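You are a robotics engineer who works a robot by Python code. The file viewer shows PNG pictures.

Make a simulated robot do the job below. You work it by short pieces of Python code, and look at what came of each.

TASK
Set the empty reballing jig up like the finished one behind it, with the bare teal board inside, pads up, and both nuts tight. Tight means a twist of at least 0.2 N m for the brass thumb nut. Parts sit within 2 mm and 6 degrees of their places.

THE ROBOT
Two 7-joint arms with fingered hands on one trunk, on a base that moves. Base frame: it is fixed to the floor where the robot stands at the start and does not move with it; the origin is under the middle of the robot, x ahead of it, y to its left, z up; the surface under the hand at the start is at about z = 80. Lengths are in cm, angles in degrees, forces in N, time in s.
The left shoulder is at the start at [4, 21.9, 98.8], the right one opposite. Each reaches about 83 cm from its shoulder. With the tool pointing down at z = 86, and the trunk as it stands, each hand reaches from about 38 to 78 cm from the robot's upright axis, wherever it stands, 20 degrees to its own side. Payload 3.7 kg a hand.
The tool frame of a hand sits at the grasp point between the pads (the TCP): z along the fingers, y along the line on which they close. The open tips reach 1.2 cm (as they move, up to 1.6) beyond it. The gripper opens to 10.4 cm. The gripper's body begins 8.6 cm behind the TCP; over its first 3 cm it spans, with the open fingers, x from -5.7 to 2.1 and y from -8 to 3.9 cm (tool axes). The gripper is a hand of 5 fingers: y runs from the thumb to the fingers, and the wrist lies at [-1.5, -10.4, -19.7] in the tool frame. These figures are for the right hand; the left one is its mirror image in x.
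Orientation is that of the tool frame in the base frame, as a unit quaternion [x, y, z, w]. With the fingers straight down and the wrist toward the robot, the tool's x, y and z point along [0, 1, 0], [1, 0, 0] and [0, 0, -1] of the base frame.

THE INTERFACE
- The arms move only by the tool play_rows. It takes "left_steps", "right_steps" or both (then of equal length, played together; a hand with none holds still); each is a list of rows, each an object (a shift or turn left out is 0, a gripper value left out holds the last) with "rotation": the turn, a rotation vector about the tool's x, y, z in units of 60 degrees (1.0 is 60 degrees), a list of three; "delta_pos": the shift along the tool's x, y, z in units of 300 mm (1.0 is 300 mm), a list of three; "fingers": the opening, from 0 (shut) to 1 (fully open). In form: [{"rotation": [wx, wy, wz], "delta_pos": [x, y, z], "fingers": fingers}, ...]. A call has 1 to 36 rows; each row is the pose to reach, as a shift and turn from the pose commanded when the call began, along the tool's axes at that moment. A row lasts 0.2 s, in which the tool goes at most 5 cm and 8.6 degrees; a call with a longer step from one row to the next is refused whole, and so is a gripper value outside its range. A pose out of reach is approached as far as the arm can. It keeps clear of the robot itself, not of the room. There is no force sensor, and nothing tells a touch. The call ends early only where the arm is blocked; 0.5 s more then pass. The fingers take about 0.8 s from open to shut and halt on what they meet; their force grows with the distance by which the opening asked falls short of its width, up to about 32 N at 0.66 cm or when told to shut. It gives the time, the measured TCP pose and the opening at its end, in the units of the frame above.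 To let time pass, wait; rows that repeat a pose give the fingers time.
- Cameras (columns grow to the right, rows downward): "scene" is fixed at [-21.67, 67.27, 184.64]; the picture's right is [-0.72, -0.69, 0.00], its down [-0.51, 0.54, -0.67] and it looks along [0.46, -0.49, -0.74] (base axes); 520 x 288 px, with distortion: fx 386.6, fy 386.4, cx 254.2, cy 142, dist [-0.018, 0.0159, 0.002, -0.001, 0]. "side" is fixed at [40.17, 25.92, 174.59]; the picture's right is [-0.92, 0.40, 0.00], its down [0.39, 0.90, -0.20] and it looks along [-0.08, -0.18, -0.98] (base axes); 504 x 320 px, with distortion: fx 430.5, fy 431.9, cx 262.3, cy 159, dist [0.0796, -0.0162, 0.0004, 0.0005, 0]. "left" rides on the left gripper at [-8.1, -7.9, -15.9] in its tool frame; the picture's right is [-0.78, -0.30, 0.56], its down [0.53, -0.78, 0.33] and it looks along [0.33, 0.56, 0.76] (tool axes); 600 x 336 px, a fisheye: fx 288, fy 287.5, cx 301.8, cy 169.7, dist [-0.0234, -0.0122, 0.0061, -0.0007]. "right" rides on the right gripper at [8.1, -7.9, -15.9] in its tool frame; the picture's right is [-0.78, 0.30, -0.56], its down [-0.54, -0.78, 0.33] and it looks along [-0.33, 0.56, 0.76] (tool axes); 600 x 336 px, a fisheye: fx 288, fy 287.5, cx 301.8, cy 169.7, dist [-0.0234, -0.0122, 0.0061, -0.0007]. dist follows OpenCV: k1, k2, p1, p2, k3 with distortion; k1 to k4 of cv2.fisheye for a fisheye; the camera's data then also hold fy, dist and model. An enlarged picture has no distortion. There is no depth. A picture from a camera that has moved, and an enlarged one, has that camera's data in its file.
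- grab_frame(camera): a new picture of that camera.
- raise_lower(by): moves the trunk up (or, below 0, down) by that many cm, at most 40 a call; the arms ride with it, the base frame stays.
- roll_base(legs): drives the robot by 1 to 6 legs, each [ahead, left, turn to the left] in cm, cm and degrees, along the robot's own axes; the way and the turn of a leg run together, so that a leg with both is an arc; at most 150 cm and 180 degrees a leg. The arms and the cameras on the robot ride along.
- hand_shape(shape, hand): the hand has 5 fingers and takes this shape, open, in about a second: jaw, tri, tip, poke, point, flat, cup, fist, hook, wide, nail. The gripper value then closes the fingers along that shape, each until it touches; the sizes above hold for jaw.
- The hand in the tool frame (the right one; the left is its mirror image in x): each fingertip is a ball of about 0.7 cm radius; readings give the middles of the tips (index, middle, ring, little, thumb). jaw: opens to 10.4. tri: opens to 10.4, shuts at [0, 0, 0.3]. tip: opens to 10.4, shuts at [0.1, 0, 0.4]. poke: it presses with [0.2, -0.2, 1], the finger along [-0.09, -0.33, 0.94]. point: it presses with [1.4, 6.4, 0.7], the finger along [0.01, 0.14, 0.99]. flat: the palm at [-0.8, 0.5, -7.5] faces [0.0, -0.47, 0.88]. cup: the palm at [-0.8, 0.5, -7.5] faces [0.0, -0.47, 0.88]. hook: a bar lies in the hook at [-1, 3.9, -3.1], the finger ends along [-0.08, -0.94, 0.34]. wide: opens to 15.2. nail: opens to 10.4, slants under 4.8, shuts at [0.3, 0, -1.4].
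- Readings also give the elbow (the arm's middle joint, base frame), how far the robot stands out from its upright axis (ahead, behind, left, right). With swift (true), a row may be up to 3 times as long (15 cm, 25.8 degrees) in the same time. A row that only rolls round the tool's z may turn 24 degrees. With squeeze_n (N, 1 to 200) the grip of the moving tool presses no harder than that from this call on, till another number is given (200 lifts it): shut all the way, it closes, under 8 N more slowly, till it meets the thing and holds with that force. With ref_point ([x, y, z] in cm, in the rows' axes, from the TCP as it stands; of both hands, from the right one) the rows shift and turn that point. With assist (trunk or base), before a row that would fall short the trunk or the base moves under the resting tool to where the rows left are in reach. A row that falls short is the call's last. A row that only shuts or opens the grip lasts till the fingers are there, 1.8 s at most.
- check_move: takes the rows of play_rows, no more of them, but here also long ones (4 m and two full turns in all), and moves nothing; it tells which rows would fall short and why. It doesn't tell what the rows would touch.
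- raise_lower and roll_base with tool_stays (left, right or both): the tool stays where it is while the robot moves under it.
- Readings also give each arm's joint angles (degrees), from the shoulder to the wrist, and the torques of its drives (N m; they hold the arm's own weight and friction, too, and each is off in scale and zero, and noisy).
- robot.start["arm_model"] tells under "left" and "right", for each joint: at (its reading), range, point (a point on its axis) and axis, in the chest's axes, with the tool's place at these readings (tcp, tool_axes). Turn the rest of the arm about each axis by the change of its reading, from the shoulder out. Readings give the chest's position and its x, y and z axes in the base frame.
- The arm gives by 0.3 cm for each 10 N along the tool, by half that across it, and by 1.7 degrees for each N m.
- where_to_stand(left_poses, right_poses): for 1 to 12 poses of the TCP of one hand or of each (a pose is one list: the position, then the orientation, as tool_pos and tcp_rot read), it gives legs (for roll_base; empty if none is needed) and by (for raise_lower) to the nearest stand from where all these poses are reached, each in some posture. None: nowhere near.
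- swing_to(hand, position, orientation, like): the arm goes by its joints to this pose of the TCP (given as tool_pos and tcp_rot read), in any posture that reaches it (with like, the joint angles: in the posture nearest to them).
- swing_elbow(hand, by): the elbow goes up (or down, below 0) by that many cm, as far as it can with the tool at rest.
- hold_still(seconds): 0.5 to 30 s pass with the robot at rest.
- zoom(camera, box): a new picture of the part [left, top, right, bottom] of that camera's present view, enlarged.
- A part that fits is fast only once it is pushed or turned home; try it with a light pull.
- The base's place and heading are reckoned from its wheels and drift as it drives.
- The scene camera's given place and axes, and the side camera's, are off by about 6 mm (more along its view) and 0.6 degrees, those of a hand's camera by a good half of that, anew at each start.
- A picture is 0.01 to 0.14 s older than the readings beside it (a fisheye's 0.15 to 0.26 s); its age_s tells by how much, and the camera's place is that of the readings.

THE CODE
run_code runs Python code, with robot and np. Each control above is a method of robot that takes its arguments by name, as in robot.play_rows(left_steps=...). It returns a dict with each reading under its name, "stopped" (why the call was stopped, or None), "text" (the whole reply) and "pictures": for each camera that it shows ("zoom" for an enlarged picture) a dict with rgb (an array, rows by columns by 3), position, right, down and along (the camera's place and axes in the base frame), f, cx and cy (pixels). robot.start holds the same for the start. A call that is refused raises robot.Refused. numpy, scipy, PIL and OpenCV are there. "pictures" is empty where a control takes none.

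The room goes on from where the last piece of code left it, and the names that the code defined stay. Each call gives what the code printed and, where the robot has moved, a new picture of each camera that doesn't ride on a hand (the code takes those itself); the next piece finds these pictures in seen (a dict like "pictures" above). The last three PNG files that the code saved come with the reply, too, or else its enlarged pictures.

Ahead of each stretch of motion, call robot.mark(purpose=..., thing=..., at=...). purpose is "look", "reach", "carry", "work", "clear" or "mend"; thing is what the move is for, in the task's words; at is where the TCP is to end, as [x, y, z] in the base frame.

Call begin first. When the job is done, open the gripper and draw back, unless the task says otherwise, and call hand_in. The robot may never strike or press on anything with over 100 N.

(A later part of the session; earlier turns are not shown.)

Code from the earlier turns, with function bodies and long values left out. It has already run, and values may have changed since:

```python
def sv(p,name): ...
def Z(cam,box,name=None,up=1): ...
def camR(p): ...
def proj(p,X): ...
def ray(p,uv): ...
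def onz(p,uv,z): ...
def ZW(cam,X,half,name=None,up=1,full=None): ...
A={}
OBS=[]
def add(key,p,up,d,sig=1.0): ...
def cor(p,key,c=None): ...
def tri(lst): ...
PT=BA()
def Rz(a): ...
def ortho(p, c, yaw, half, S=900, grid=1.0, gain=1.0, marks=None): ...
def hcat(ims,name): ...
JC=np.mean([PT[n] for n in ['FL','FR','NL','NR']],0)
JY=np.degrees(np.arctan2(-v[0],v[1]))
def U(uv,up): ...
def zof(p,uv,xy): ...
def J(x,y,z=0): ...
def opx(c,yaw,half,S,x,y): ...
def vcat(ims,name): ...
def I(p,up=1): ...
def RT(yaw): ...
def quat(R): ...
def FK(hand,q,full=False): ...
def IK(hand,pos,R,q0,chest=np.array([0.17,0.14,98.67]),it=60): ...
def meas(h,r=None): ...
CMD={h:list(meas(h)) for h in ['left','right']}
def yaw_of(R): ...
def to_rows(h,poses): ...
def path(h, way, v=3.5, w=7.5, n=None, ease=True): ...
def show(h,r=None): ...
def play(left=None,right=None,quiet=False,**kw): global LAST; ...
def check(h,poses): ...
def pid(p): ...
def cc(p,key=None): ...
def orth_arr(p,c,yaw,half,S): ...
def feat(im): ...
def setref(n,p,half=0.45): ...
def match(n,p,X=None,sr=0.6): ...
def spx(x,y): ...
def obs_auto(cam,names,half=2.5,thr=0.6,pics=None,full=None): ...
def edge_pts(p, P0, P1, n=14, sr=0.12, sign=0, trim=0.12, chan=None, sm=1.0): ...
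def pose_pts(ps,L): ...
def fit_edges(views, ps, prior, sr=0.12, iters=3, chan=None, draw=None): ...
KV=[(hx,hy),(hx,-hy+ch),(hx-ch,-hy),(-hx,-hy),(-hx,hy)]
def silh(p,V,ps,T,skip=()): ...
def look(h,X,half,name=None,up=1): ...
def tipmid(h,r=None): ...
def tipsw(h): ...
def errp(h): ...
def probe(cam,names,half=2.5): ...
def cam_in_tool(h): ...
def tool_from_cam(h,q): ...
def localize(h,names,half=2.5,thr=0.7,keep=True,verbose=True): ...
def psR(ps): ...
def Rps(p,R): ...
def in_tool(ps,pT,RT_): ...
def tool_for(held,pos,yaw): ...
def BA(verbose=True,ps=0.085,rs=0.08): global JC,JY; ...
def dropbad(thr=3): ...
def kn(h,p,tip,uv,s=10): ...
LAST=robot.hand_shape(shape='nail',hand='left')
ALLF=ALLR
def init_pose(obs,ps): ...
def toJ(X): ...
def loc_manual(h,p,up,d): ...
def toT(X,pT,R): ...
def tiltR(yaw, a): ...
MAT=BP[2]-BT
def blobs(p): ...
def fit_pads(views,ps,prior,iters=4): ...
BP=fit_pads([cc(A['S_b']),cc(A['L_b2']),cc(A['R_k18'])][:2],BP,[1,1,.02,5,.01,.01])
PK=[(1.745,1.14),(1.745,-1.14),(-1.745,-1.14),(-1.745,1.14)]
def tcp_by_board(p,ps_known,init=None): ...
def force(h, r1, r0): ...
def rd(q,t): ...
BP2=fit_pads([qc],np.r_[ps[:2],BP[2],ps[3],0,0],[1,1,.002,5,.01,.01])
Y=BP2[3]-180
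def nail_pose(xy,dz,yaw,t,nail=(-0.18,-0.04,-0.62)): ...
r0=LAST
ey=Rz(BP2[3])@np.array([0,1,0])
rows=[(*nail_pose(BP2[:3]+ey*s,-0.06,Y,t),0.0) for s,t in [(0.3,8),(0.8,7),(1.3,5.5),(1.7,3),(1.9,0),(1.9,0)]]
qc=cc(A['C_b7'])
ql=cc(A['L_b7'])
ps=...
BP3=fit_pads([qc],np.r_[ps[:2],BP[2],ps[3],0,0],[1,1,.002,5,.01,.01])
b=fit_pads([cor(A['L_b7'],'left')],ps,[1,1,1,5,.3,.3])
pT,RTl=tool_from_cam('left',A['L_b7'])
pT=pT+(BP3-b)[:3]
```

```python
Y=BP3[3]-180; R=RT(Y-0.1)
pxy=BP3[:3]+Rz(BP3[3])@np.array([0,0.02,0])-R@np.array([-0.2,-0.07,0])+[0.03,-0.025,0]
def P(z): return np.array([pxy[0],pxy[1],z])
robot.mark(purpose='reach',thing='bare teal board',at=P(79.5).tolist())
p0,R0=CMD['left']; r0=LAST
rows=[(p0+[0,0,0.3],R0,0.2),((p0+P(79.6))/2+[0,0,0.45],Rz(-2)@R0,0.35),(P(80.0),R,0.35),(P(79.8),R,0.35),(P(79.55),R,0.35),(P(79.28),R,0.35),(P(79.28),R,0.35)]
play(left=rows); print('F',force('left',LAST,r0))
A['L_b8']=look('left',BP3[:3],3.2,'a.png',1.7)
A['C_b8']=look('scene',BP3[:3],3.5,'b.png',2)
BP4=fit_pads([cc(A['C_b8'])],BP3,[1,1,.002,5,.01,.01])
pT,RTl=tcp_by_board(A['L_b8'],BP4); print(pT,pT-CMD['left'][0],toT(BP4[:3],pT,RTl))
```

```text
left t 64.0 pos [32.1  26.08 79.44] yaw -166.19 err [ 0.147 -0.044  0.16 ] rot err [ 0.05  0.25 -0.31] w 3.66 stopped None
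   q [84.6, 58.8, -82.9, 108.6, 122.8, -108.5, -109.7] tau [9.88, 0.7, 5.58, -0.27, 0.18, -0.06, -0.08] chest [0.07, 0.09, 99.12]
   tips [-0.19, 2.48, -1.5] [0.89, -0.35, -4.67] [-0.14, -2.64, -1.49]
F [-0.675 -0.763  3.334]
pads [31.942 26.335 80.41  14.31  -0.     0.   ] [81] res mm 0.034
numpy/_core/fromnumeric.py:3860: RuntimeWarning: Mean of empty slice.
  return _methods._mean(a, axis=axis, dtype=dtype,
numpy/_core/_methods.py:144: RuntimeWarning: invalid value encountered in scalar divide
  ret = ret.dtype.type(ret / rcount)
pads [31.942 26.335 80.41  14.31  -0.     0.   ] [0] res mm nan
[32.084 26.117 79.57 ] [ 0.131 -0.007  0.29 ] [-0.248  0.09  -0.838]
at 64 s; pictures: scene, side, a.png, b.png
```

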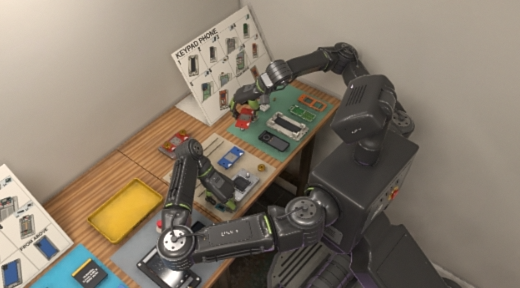

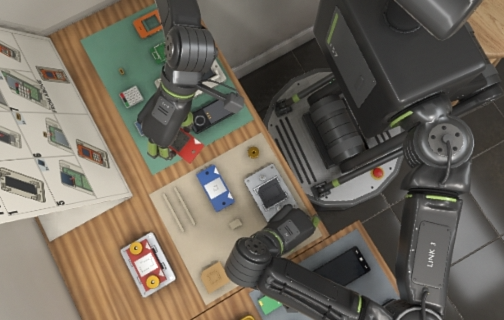

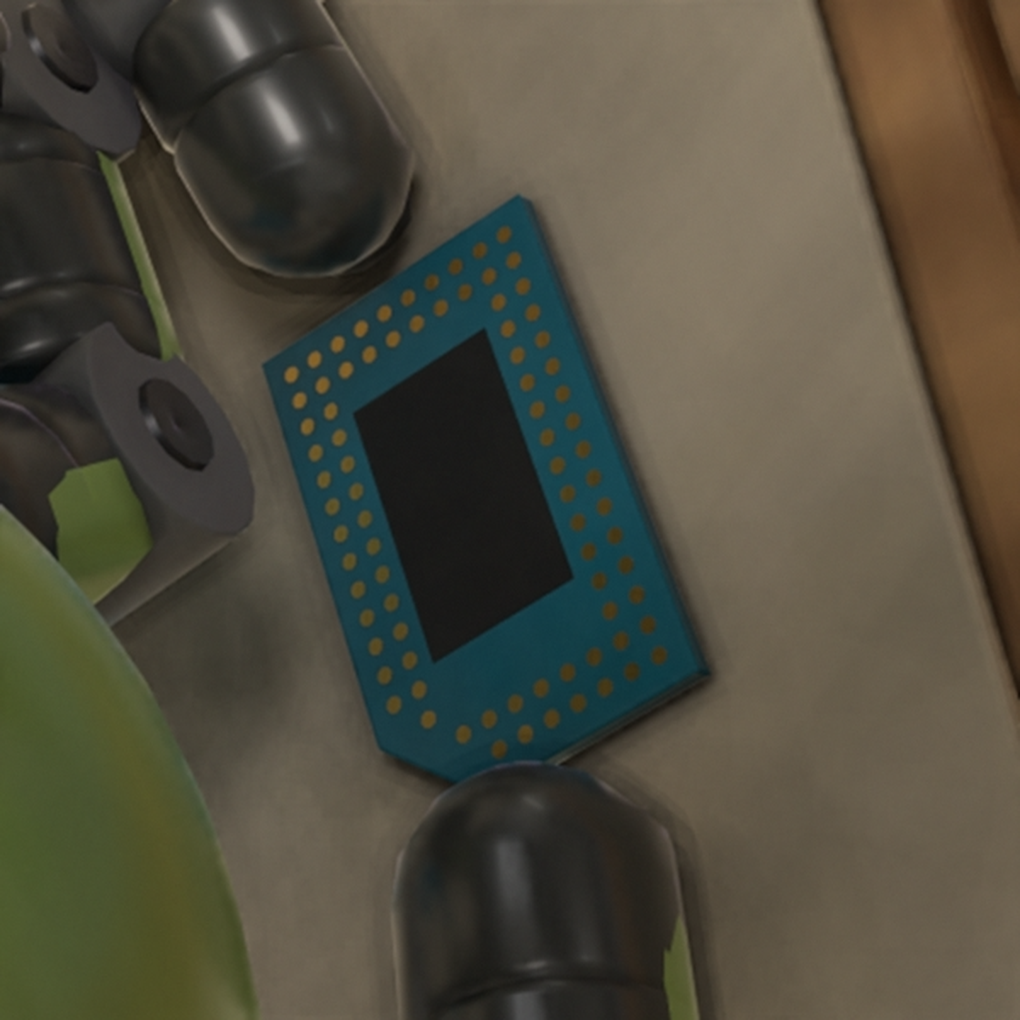

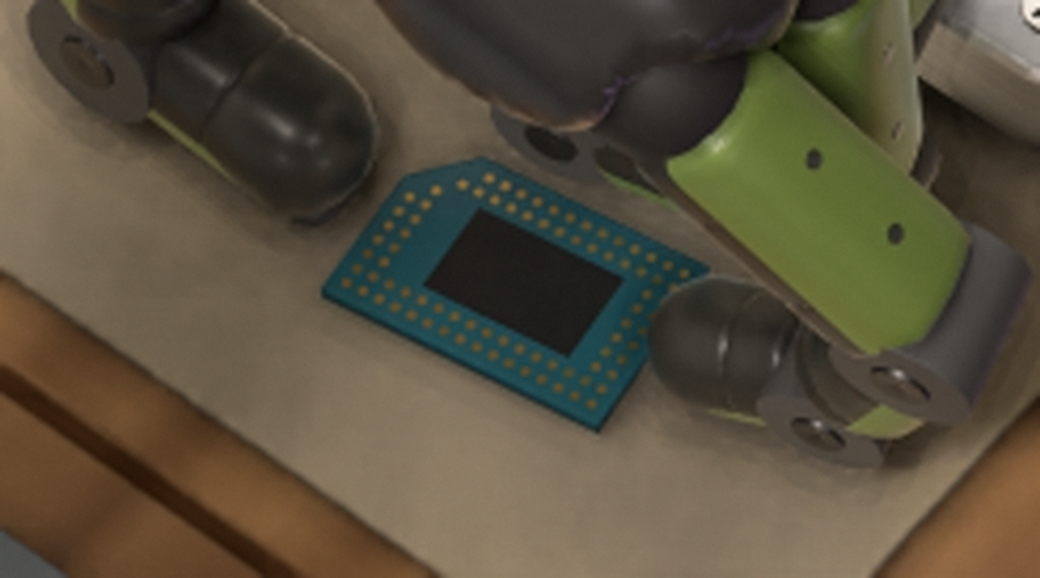

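```python
p0,R=CMD['left']; p1=p0+[-0.05,0,-0.1]
play(left=[(p1,R,0.0),(p1,R,0.0),(p1,R,0.0),(p1,R,0.0)],squeeze_n=5); print('F',force('left',LAST,r0))
A['L_b9']=look('left',BP3[:3],3.2,'a.png',1.7)
A['C_b9']=look('scene',BP3[:3],3.5,'b.png',2)
```

```text
left t 65.3 pos [31.91 26.04 79.48] yaw -166.19 err [ 0.007 -0.084  0.3  ] rot err [ 0.05  0.25 -0.31] w 3.08 stopped None
   q [84.6, 58.9, -82.8, 108.8, 122.8, -108.5, -109.7] tau [9.33, 1.23, 4.84, -0.38, -0.36, 0.19, -0.14] chest [0.13, 0.06, 99.0]
   tips [-0.25, 2.17, -1.4] [0.87, -0.37, -5.22] [-0.2, -2.22, -1.46]
F [-1.957 -1.081  6.853]
at 65 s; pictures: scene, side, a.png, b.png
```

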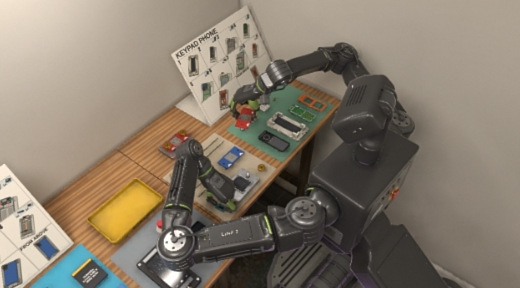

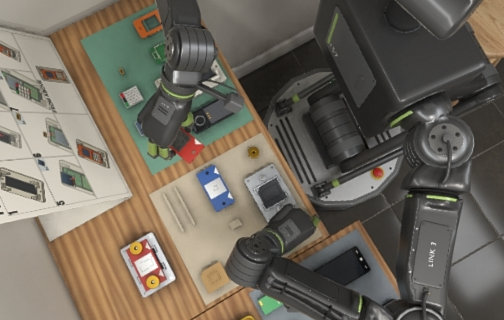

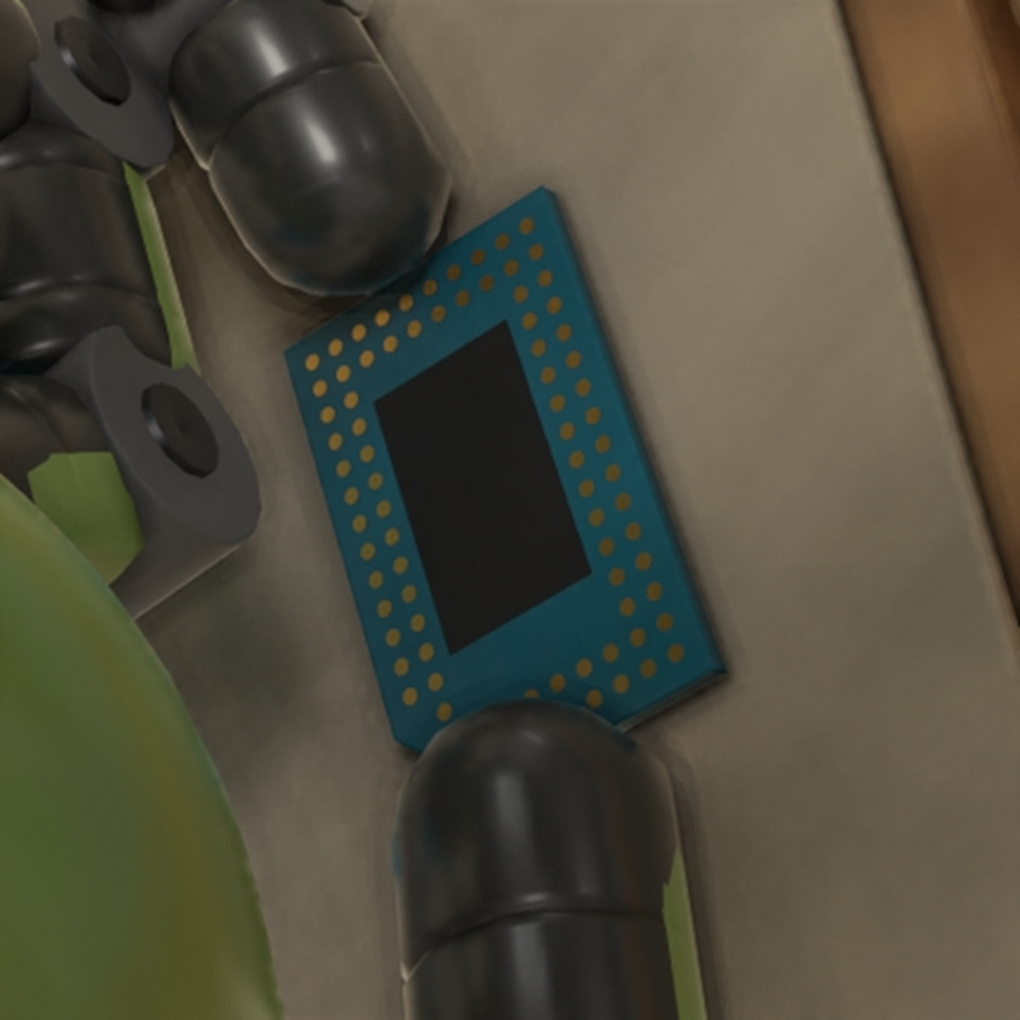

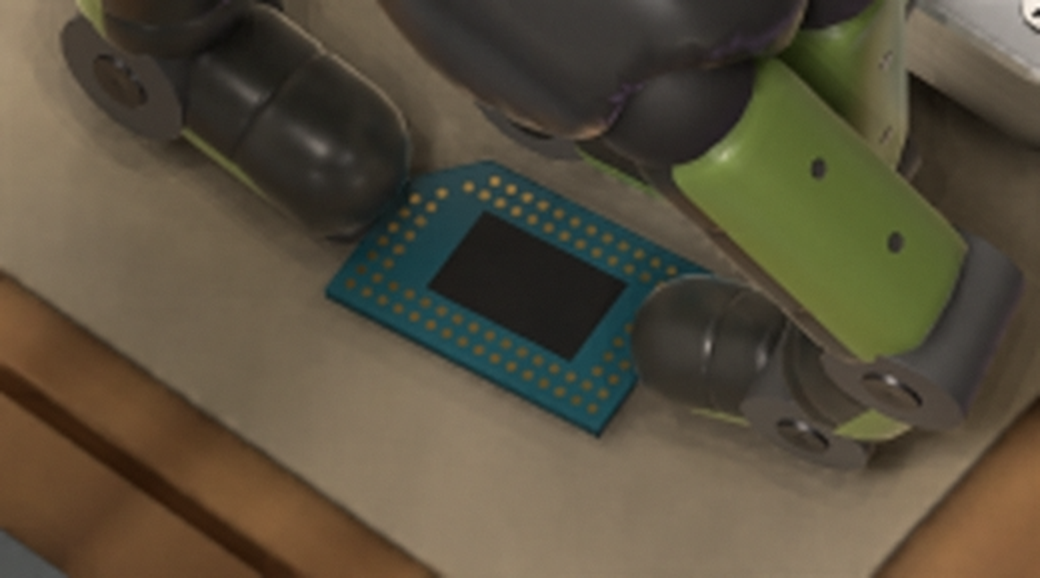

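```python
p0,R=CMD['left']
robot.mark(purpose='carry',thing='bare teal board into the carrier',at=(p0+[0,0,1.8]).tolist())
play(left=[(p0+[0,0,z],R,0.0) for z in (0.3,0.7,1.3,1.8,1.8)])
A['L_b10']=look('left',BP3[:3]+[0,0,1.4],3.2,'a.png',1.7)
A['C_b10']=look('scene',BP3[:3]+[0,0,1.4],3.5,'b.png',2)
```

```text
left t 66.5 pos [31.95 26.1  80.95] yaw -166.19 err [ 0.047 -0.024 -0.03 ] rot err [ 0.05  0.25 -0.31] w 2.86 stopped None
   q [86.0, 58.7, -81.7, 108.8, 124.6, -110.0, -108.2] tau [11.17, 1.24, 6.24, 0.19, 0.7, -0.21, 0.03] chest [0.17, 0.19, 98.98]
   tips [-0.2, 2.07, -1.45] [0.86, -0.33, -5.68] [-0.2, -2.22, -1.46]
at 67 s; pictures: scene, side, a.png, b.png
```

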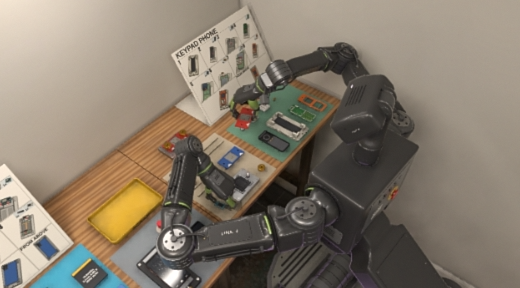

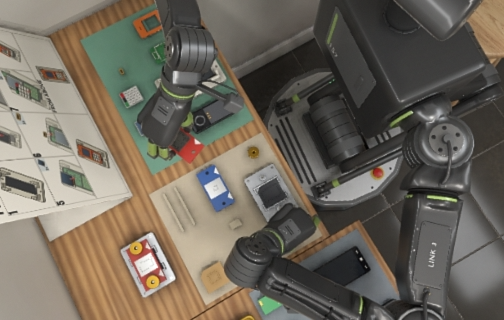

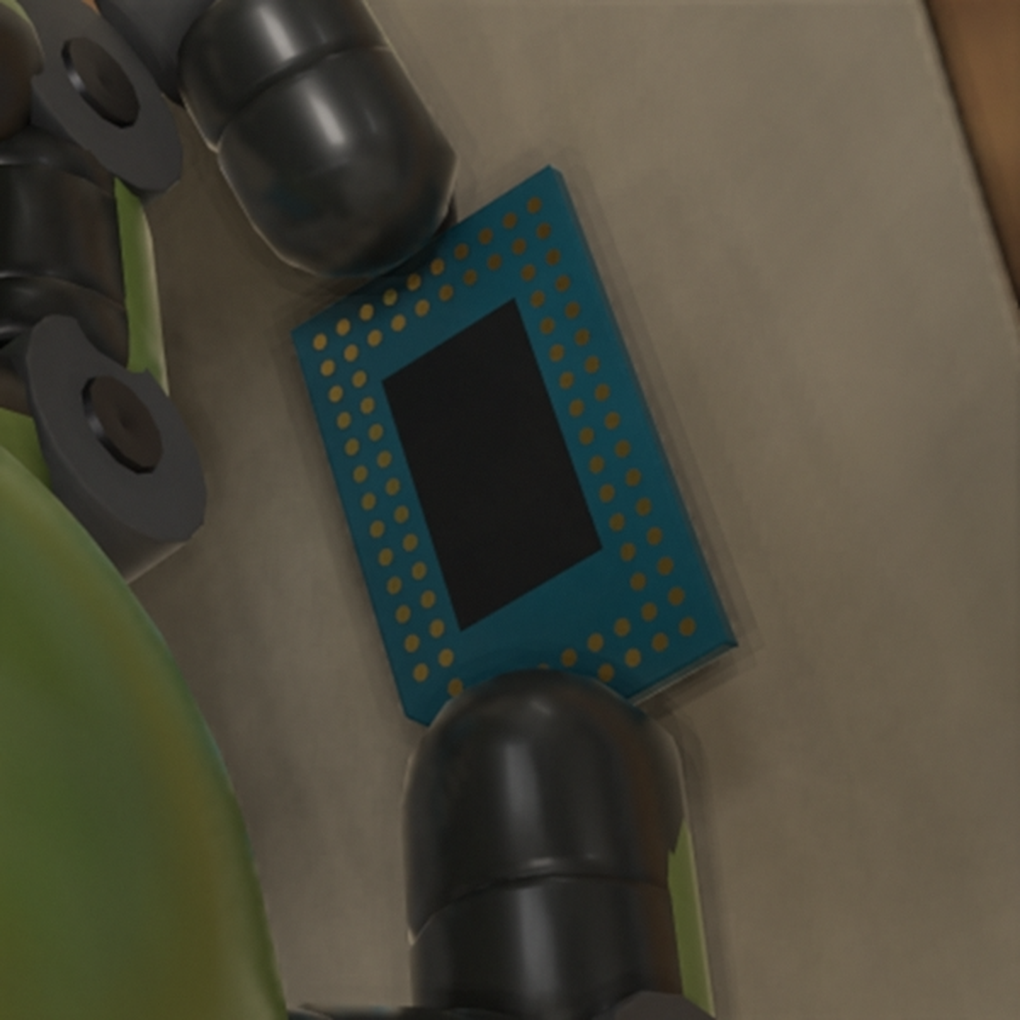

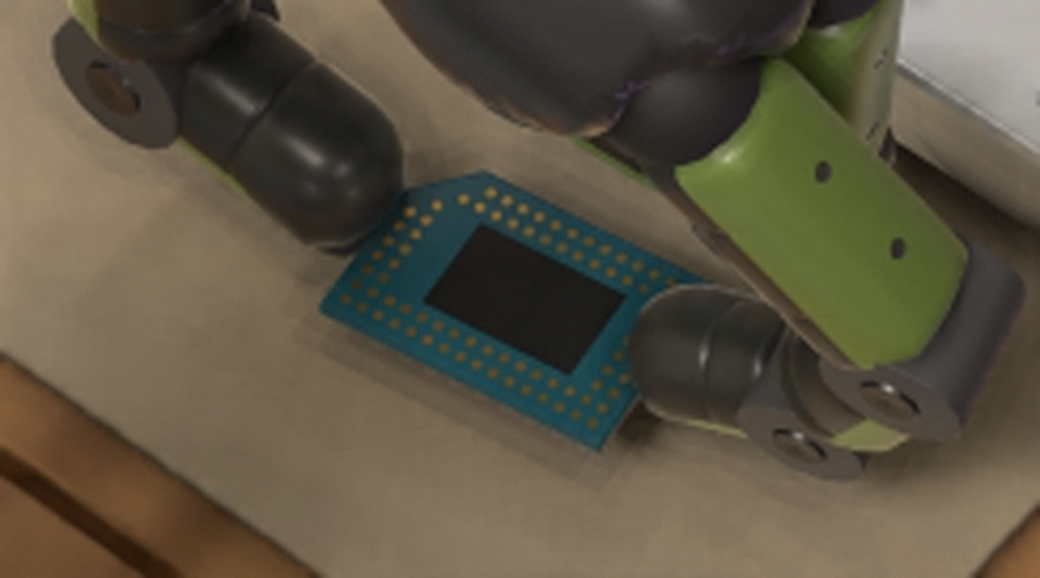

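```python
def board_in(p,up,pts,ps):
    q=cor(p,'left'); ps=init_pose([(q,L,U(uv,up)) for L,uv in pts],ps); return fit_pads([q],ps,[1,1,1,5,10,10])
b=board_in(A['L_b10'],1.7,[((-1.5,0.9,0),(534,205)),((-1.5,-0.9,0),(319,342)),((1.5,0.9,0),(687,626)),((0.9,-0.9,0),(421,672))],BP3+[0,0,1.4,0,0,0])
HELD=in_tool(b,*tool_from_cam('left',A['L_b10'])); print(HELD)
POCK=J(0.02,0.04,0.5); PY=JY-0.2
ph,Rh=tool_for(HELD,POCK+[0,0,0.13+0.16+0.5],PY); print(ph,yaw_of(Rh),Rh)
Rh=RT(yaw_of(Rh)); ph=POCK+[0,0,0.13+0.16+0.5]-Rh@HELD[0]
p0,R=CMD['left']
robot.mark(purpose='carry',thing='bare teal board into the carrier',at=ph.tolist())
pl=path('left',[(np.r_[p0[0]+0.1,p0[1]-0.8,83.4],R,0),([32.6,21.5,84.3],RT(-170),0),([ph[0],ph[1]+1.2,84.0],Rh,0),(ph,Rh,0)],v=1.6); pl+=[pl[-1]]
print(len(pl)); play(left=pl)
pT,RTl=localize('left',ALLF[:6])
A['L_b11']=look('left',JC+[0,0,1],3.6,'a.png',1.7)
A['L_b11w']=look('left',J(0,2,0.5),6,'c.png',1.7)
A['C_b11']=look('scene',JC+[0,0,1],3.5,'b.png',2.4)
```

```text
init [31.864 26.516 81.801 14.084 -0.768 -0.037] 0.21377679193756194
pads [31.872 26.53  81.825 14.024 -0.639 -0.1  ] [76] res mm 0.013
(array([-0.27 , -0.121, -0.857]), array([[-0.002, -1.   , -0.014],
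       [-1.   ,  0.002,  0.007],
       [-0.006,  0.014, -1.   ]]))
[33.092 16.023 82.13 ] -173.8755930206378 [[ 0.107 -0.994 -0.008]
 [-0.994 -0.107  0.013]
 [-0.014  0.007 -1.   ]]
11
left t 69.1 pos [33.26 15.99 82.05] yaw -173.68 err [ 0.161 -0.022 -0.083] rot err [0.08 0.09 0.2 ] w 2.86 stopped None
   q [91.4, 40.9, -87.1, 105.3, 127.9, -104.2, -103.4] tau [13.32, 0.4, 6.52, -0.25, 0.78, -0.27, -0.04] chest [0.12, 0.0, 99.36]
   tips [-0.2, 2.07, -1.45] [0.86, -0.33, -5.68] [-0.2, -2.22, -1.46]
left seen ['FL', 'NL'] res 0.45 c [-0.166  0.143  0.11   0.001 -0.004 -0.07 ] 
   TCP [33.18  16.05  82.055] yaw -173.63 vs cmd [ 0.081  0.038 -0.078] [0.026 0.233 0.247]
at 69 s; pictures: scene, side, a.png, c.png, b.png
```

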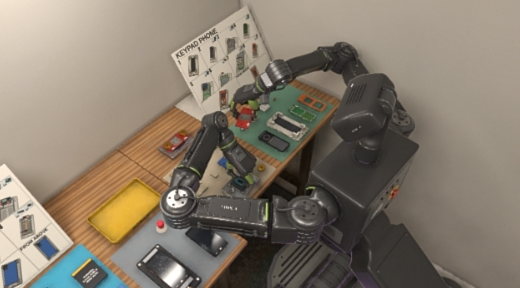

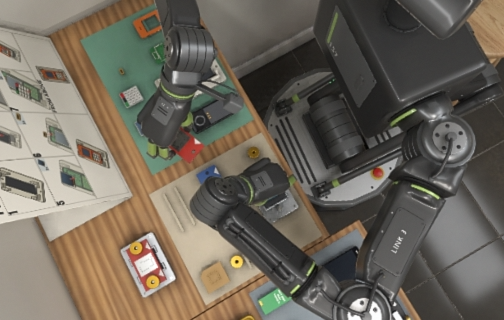

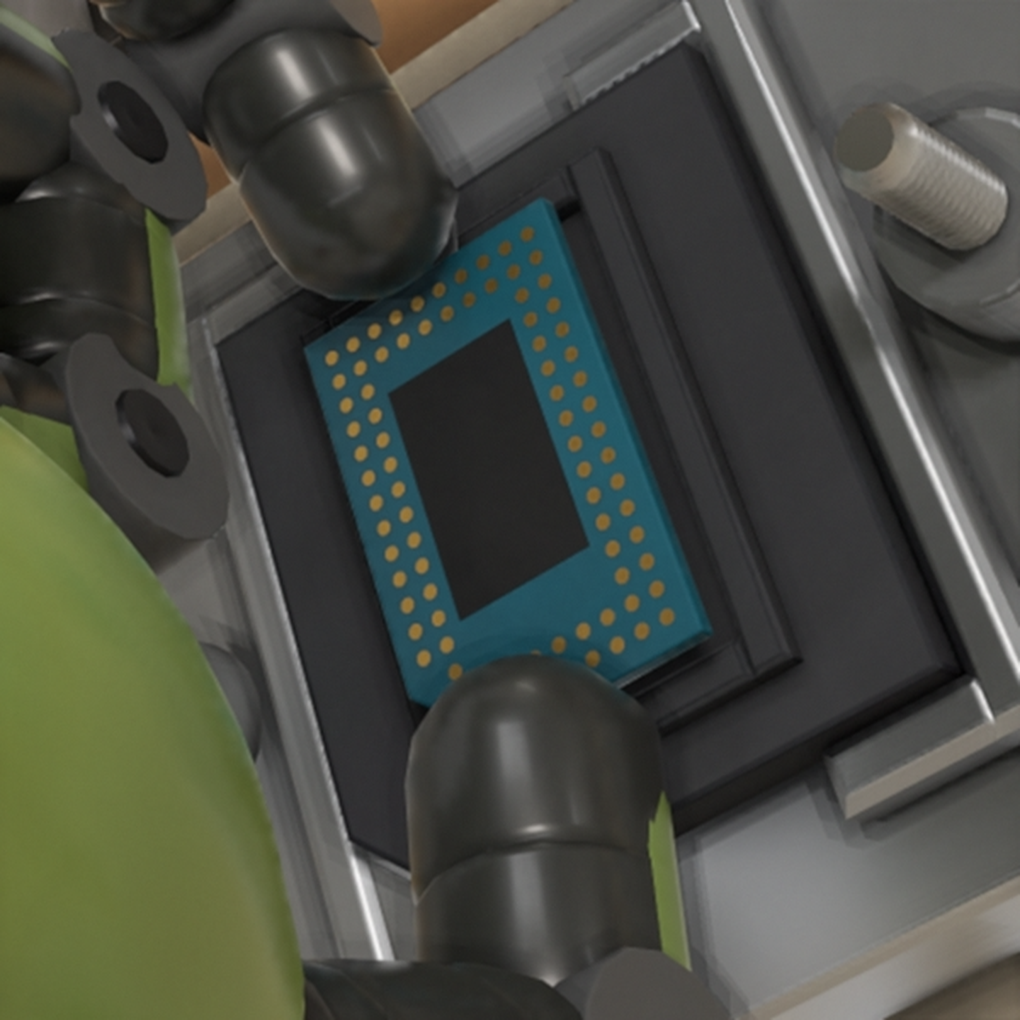

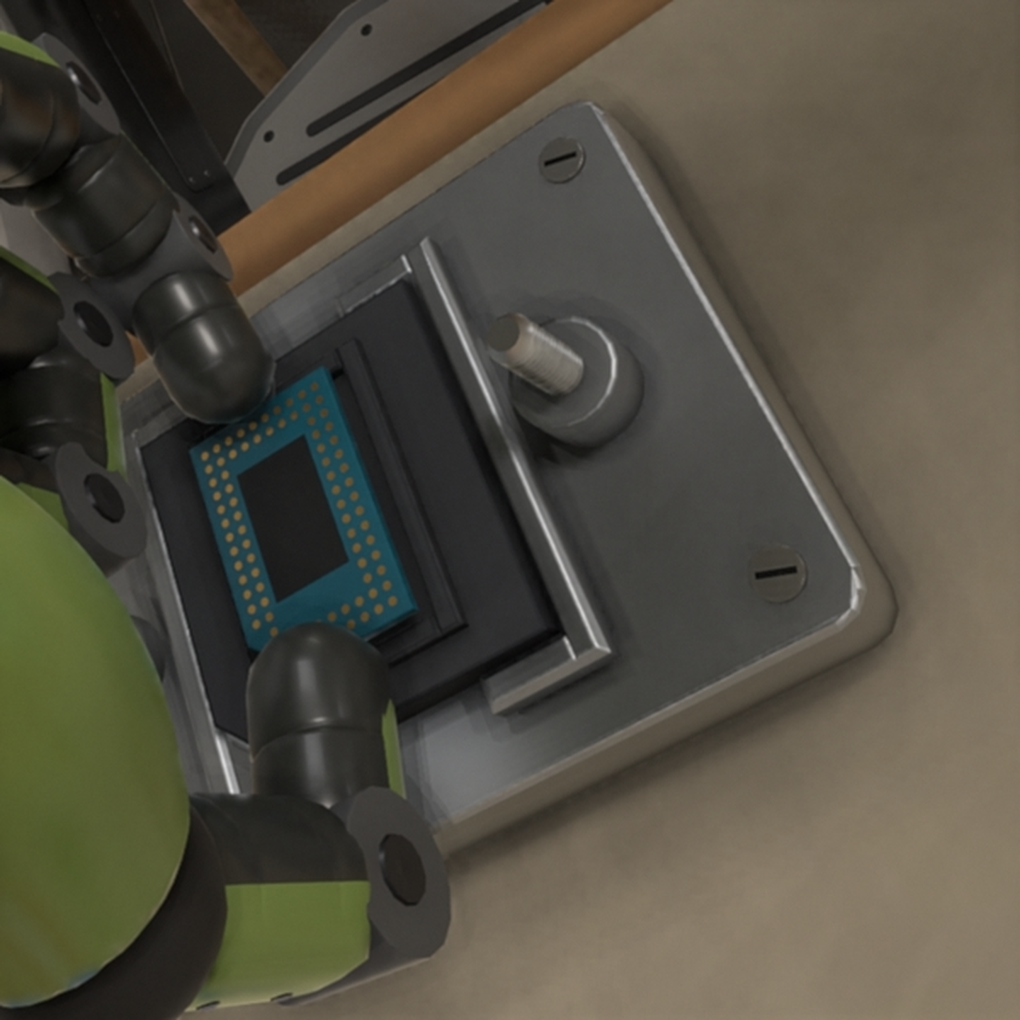

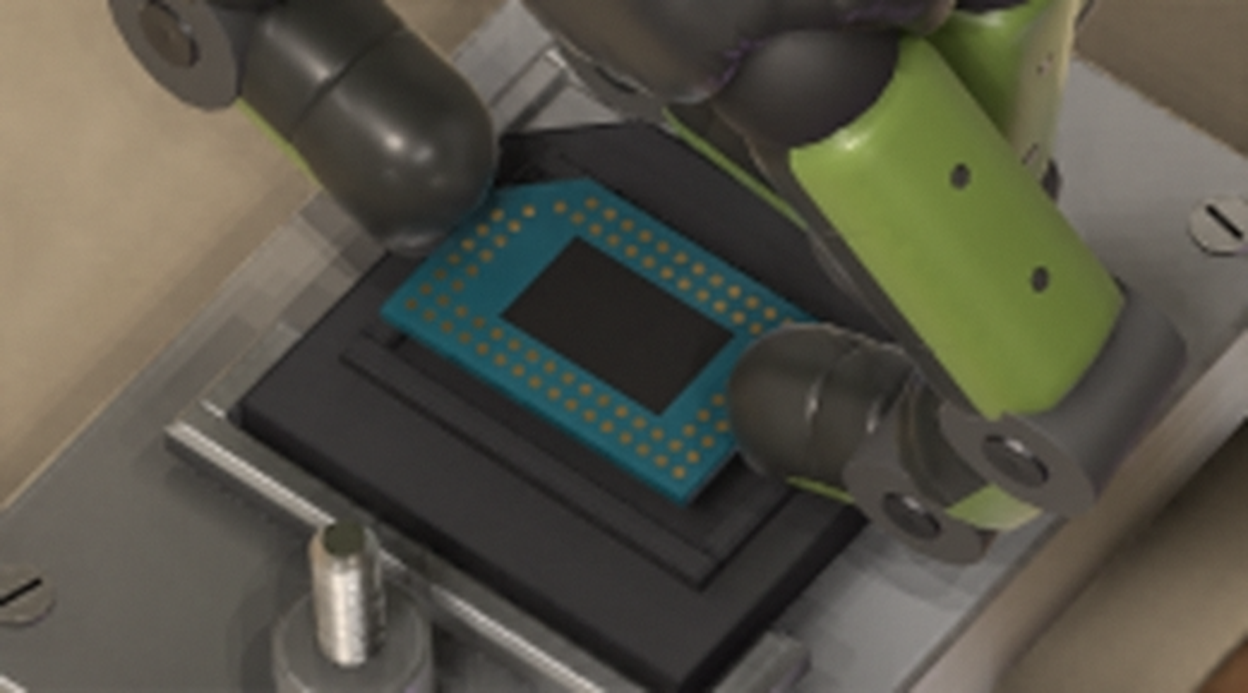

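```python
KS=np.r_[J(0.008,0.035,0.5),JY-0.2,0,0]
for n,v in zip(['kcFL','kcE','kcD','kcNR','kcNL'],KV): PT[n]=pose_pts(KS,[(*v,0)])[0]
nob=len(OBS)
pT,RTl=loc_manual('left',A['L_b11'],1.7,dict(sL=(865,137),kcNL=(679,43),kcFL=(946,661),kcNR=(217,347),kcD=(349,840)))
OBS[:]=[o for o in OBS if not o[2].startswith('kc')]
ql,qc=cc(A['L_b11']),cc(A['C_b11'])
ps=init_pose([(ql,L,U(uv,1.7)) for L,uv in [((-1.5,0.9,0),(527,233)),((-1.5,-0.9,0),(331,358)),((1.5,0.9,0),(667,617)),((0.9,-0.9,0),(423,658))]],np.r_[POCK+[0,0,.8],PY,0,0])
for vs in ([ql],[ql,qc]):
    b=fit_pads(vs,ps,[1,1,1,5,10,10]); print('   rel',Rz(JY).T@(b[:3]-POCK),b[3]-PY)
RO2=[(2.05,1.44),(2.05,-1.44),(-2.05,-1.44),(-2.05,1.44)]
hcat([ortho(q,POCK+[0,0,0.13],PY,2.6,800,gain=2.4,marks=[RO2,PK]) for q in (ql,qc)],'a.png')
```

```text
['FL', 'NL', 'sL', 'kcNL', 'kcFL', 'kcNR', 'kcD'] [-0.532 -0.375  0.521 -0.221  0.916  0.281  0.767 -0.458 -3.022  2.911 -1.138  0.916  0.461 -1.055] [-0.16   0.147  0.104 -0.013  0.014 -0.108] 
 TCP [33.182 16.05  82.061] -173.65895039950075 [ 0.083  0.039 -0.072]
init [33.287 16.347 82.941  6.518 -1.218 -0.111] 0.25047074637234346
pads [33.276 16.335 82.919  6.503 -1.21  -0.131] [77] res mm 0.019
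   rel [0.09  0.031 0.719] 0.2629977201101896
pads [33.277 16.329 82.924  6.481 -1.227 -0.255] [77, 72] res mm 0.059
   rel [0.09  0.025 0.724] 0.24114111059987042
at 69 s; pictures: a.png
```

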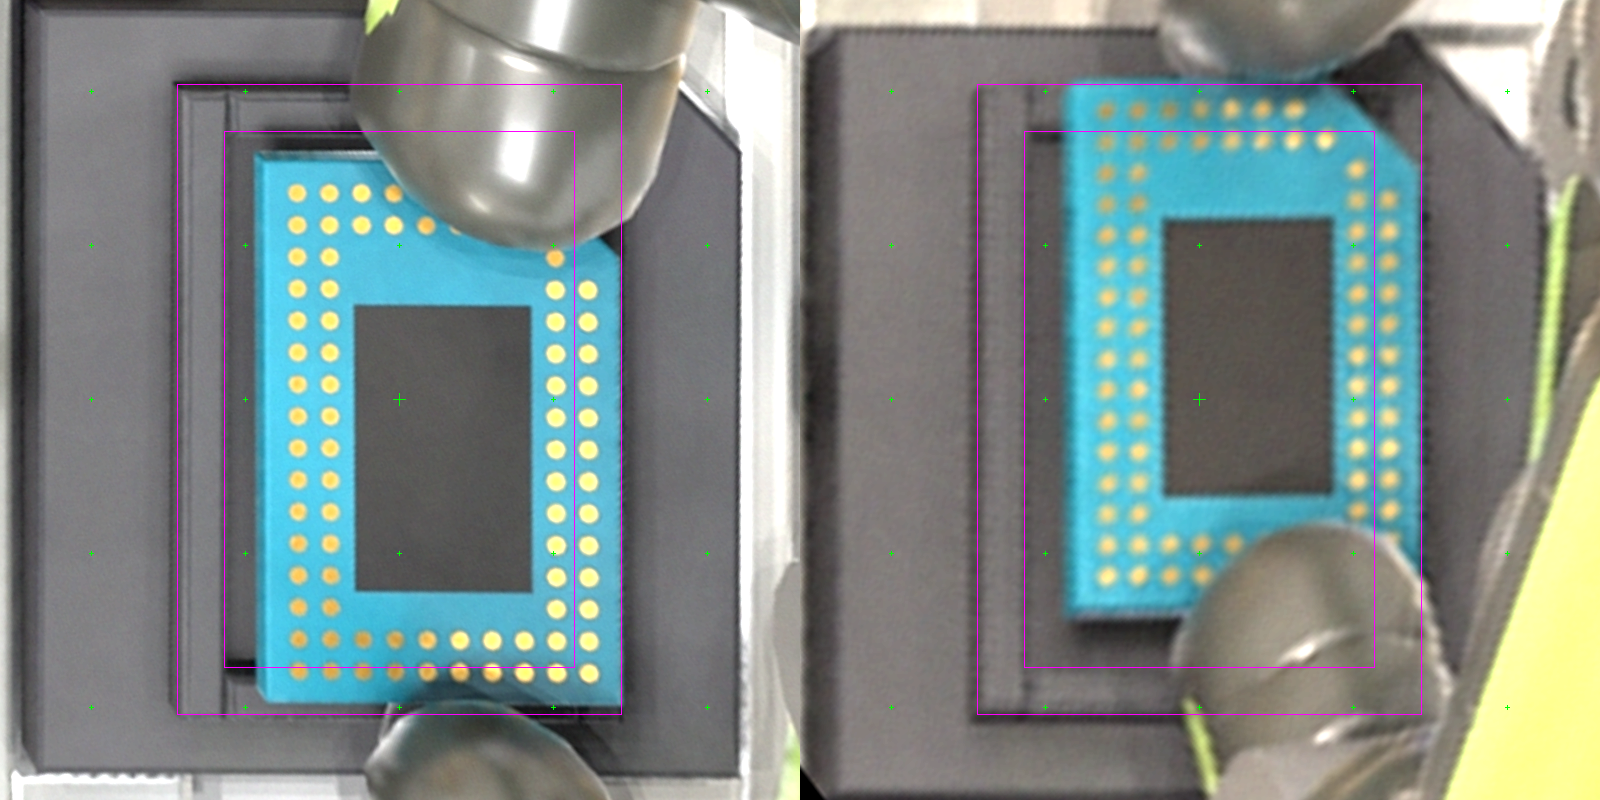

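```python
p0,R=CMD['left']; p1=p0+Rz(JY)@np.array([-0.09,-0.027,0]); R1=Rz(-0.25)@R; r0=LAST
robot.mark(purpose='carry',thing='bare teal board into the carrier',at=(p1-[0,0,0.4]).tolist())
play(left=[(p1-[0,0,z],R1,0.0) for z in (0.2,0.38,0.38)]); print('F',force('left',LAST,r0))
def loc_nest(p):
    # hand camera pose from the base's screws, stud and the carrier's rim
    return localize('left',ALLF[:4])
def board_rel(tag,init,both=True,left=True):
    A['C_'+tag]=look('scene',POCK+[0,0,0.3],3.2); vs=[cc(A['C_'+tag])]
    if left:
        localize('left',ALLF[:4]+['rimFL','rimNL','sLt'],thr=0.6); A['L_'+tag]=look('left',POCK+[0,0,0.3],3.4); vs=[cc(A['L_'+tag])]+vs
    b=fit_pads(vs,init,[1,1,1,5,10,10]); print('   rel',Rz(JY).T@(b[:3]-POCK),b[3]-PY,b[4:])
    hcat([ortho(q,POCK+[0,0,0.13],PY,2.6,800,gain=2.2,marks=[RO2,PK]) for q in vs],'a.png'); return b
A['L_b11']['cam']='left'
PT['rimFL']=POCK+Rz(PY)@np.array([2.05,1.6,0.1]); PT['rimNL']=POCK+Rz(PY)@np.array([-2.05,1.6,0.1]); PT['sLt']=PT['sL'].copy()
setref('rimFL',A['L_b11'],0.3); setref('rimNL',A['L_b11'],0.3); setref('sLt',A['L_b11'],0.35)
b12=board_rel('b12',b+np.r_[p1-p0+[0,0,-0.38],-0.25,0,0])
```

```text
left t 70.5 pos [33.28 16.02 81.72] yaw -174.25 err [ 0.268  0.045 -0.033] rot err [ 0.15  0.17 -0.12] w 2.88 stopped None
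   q [90.9, 40.7, -87.2, 105.3, 127.4, -104.2, -103.9] tau [11.85, 0.7, 5.68, -0.44, 0.32, -0.29, -0.04] chest [0.1, -0.03, 99.37]
   tips [-0.2, 2.07, -1.45] [0.86, -0.33, -5.68] [-0.2, -2.22, -1.46]
F [-0.015 -0.823  4.219]
left seen ['FL', 'NL', 'rimFL', 'rimNL', 'sLt'] res 0.70 c [-0.099  0.037 -0.048  0.007  0.017 -0.096] 
   TCP [33.124 15.972 81.767] yaw -174.09 vs cmd [ 0.112 -0.003  0.015] [0.033 0.274 0.033]
pads [33.236 16.271 82.603  6.189 -1.982  1.245] [65, 71] res mm 0.144
   rel [ 0.042 -0.027  0.403] -0.05096584097390977 [-1.982  1.245]
at 71 s; pictures: scene, side, a.png
```

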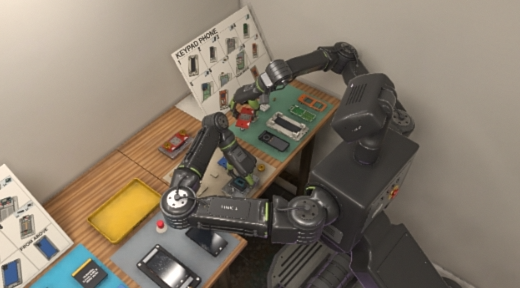

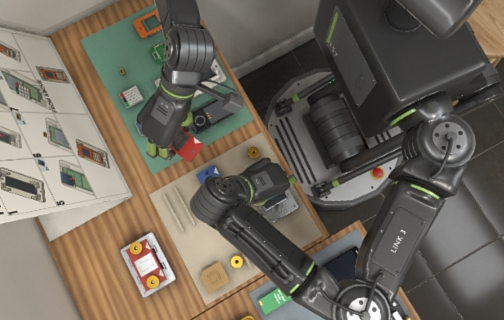

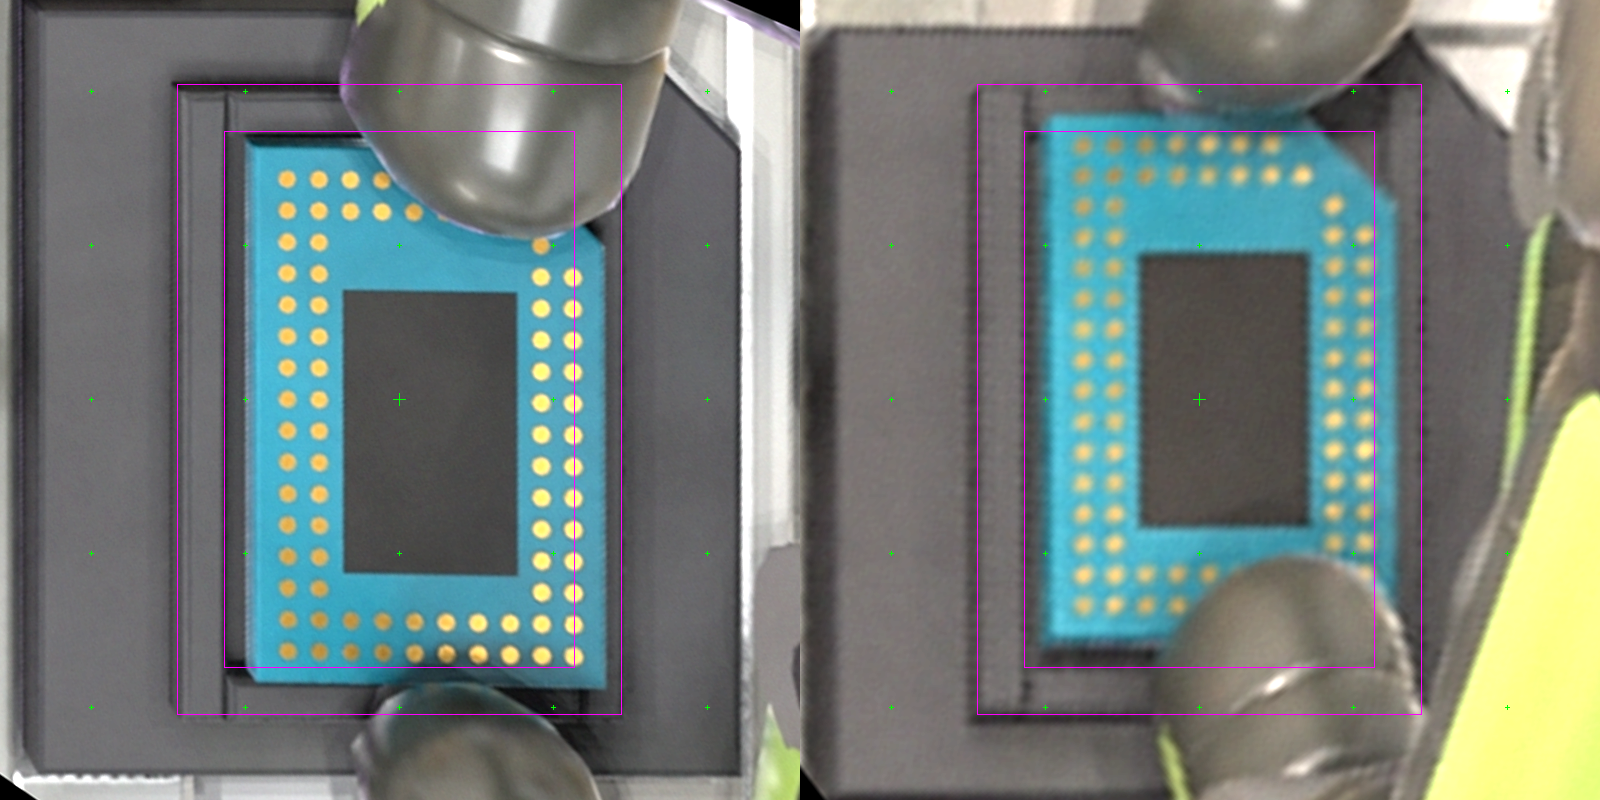

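```python
p0,R=CMD['left']; p1=p0+Rz(JY)@np.array([-0.045,0.025,0.03]); R1=Rz(0.15)@R
play(left=[(p1,R1,0.0),(p1,R1,0.0)]); print('F',force('left',LAST,r0))
b13=board_rel('b13',b12+np.r_[p1-p0,0,0,0])
```

```text
left t 71.2 pos [33.24 16.04 81.71] yaw -174.16 err [ 0.275  0.045 -0.073] rot err [ 0.16  0.01 -0.19] w 2.88 stopped None
   q [90.9, 40.8, -87.2, 105.5, 127.4, -104.1, -103.8] tau [11.97, 0.43, 5.54, 0.07, 0.51, -0.19, 0.0] chest [0.11, -0.02, 99.37]
   tips [-0.2, 2.07, -1.45] [0.86, -0.33, -5.68] [-0.2, -2.22, -1.46]
F [ 0.725 -0.219  4.019]
left seen ['FL', 'NL', 'rimFL', 'rimNL', 'sLt'] res 1.08 c [-0.066  0.026 -0.085  0.013 -0.007 -0.079] 
   TCP [33.11  16.045 81.773] yaw -174.07 vs cmd [ 0.145  0.051 -0.009] [ 0.071  0.252 -0.098]
pads [33.204 16.302 82.571  6.012 -1.997  0.78 ] [76, 73] res mm 0.036
   rel [0.014 0.007 0.371] -0.22814214842738334 [-1.997  0.78 ]
at 71 s; pictures: scene, side, a.png
```

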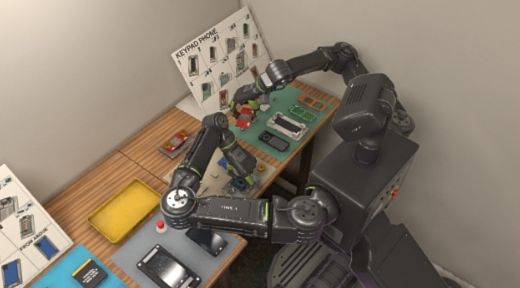

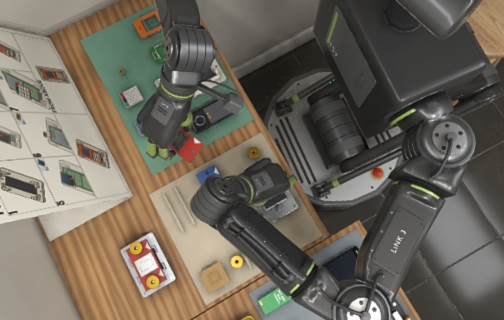

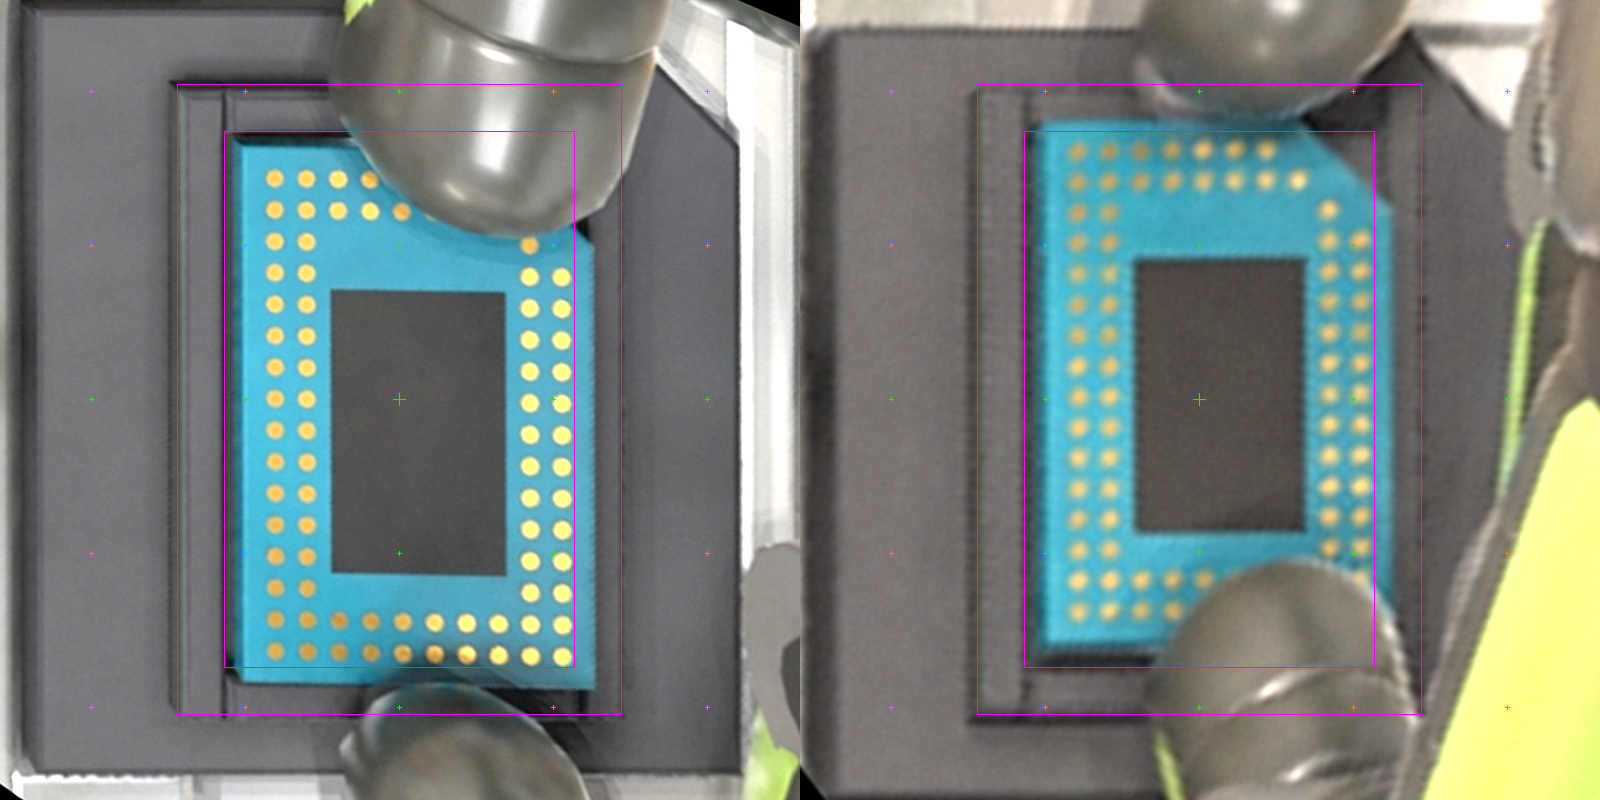

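```python
p0,R=CMD['left']
robot.mark(purpose='clear',thing='bare teal board',at=(p0+[0,0,0.6]).tolist())
play(left=[(p0,R,0.33),(p0+[0,0,0.2],R,0.34),(p0+[0,0,0.7],R,0.34),(p0+[0,0,0.7],R,0.34)])
b14=board_rel('b14',np.r_[POCK+[0,0,0.17],PY,0,0])
I(A['L_b14'],1.7).save('b.png')
```

```text
left t 72.9 pos [33.06 16.1  82.42] yaw -174.16 err [ 0.095  0.105 -0.063] rot err [ 0.08  0.09 -0.19] w 3.56 stopped None
   q [91.4, 40.9, -86.7, 105.5, 128.1, -104.7, -103.4] tau [13.21, -0.63, 6.53, -0.24, 0.77, -0.15, -0.01] chest [0.12, -0.01, 99.36]
   tips [-0.14, 2.49, -1.44] [0.82, -0.37, -4.83] [-0.13, -2.66, -1.57]
left seen ['FL', 'NL', 'rimFL', 'rimNL', 'sLt'] res 0.70 c [-0.122  0.034 -0.072  0.006  0.006 -0.096] 
   TCP [33.052 16.102 82.366] yaw -174.09 vs cmd [ 0.087  0.107 -0.117] [-0.009  0.19  -0.118]
pads [33.175 16.298 82.41   6.801 -0.125  0.055] [80, 76] res mm 0.022
   rel [-0.015  0.006  0.21 ] 0.56117613838535 [-0.125  0.055]
at 73 s; pictures: scene, side, a.png, b.png
```

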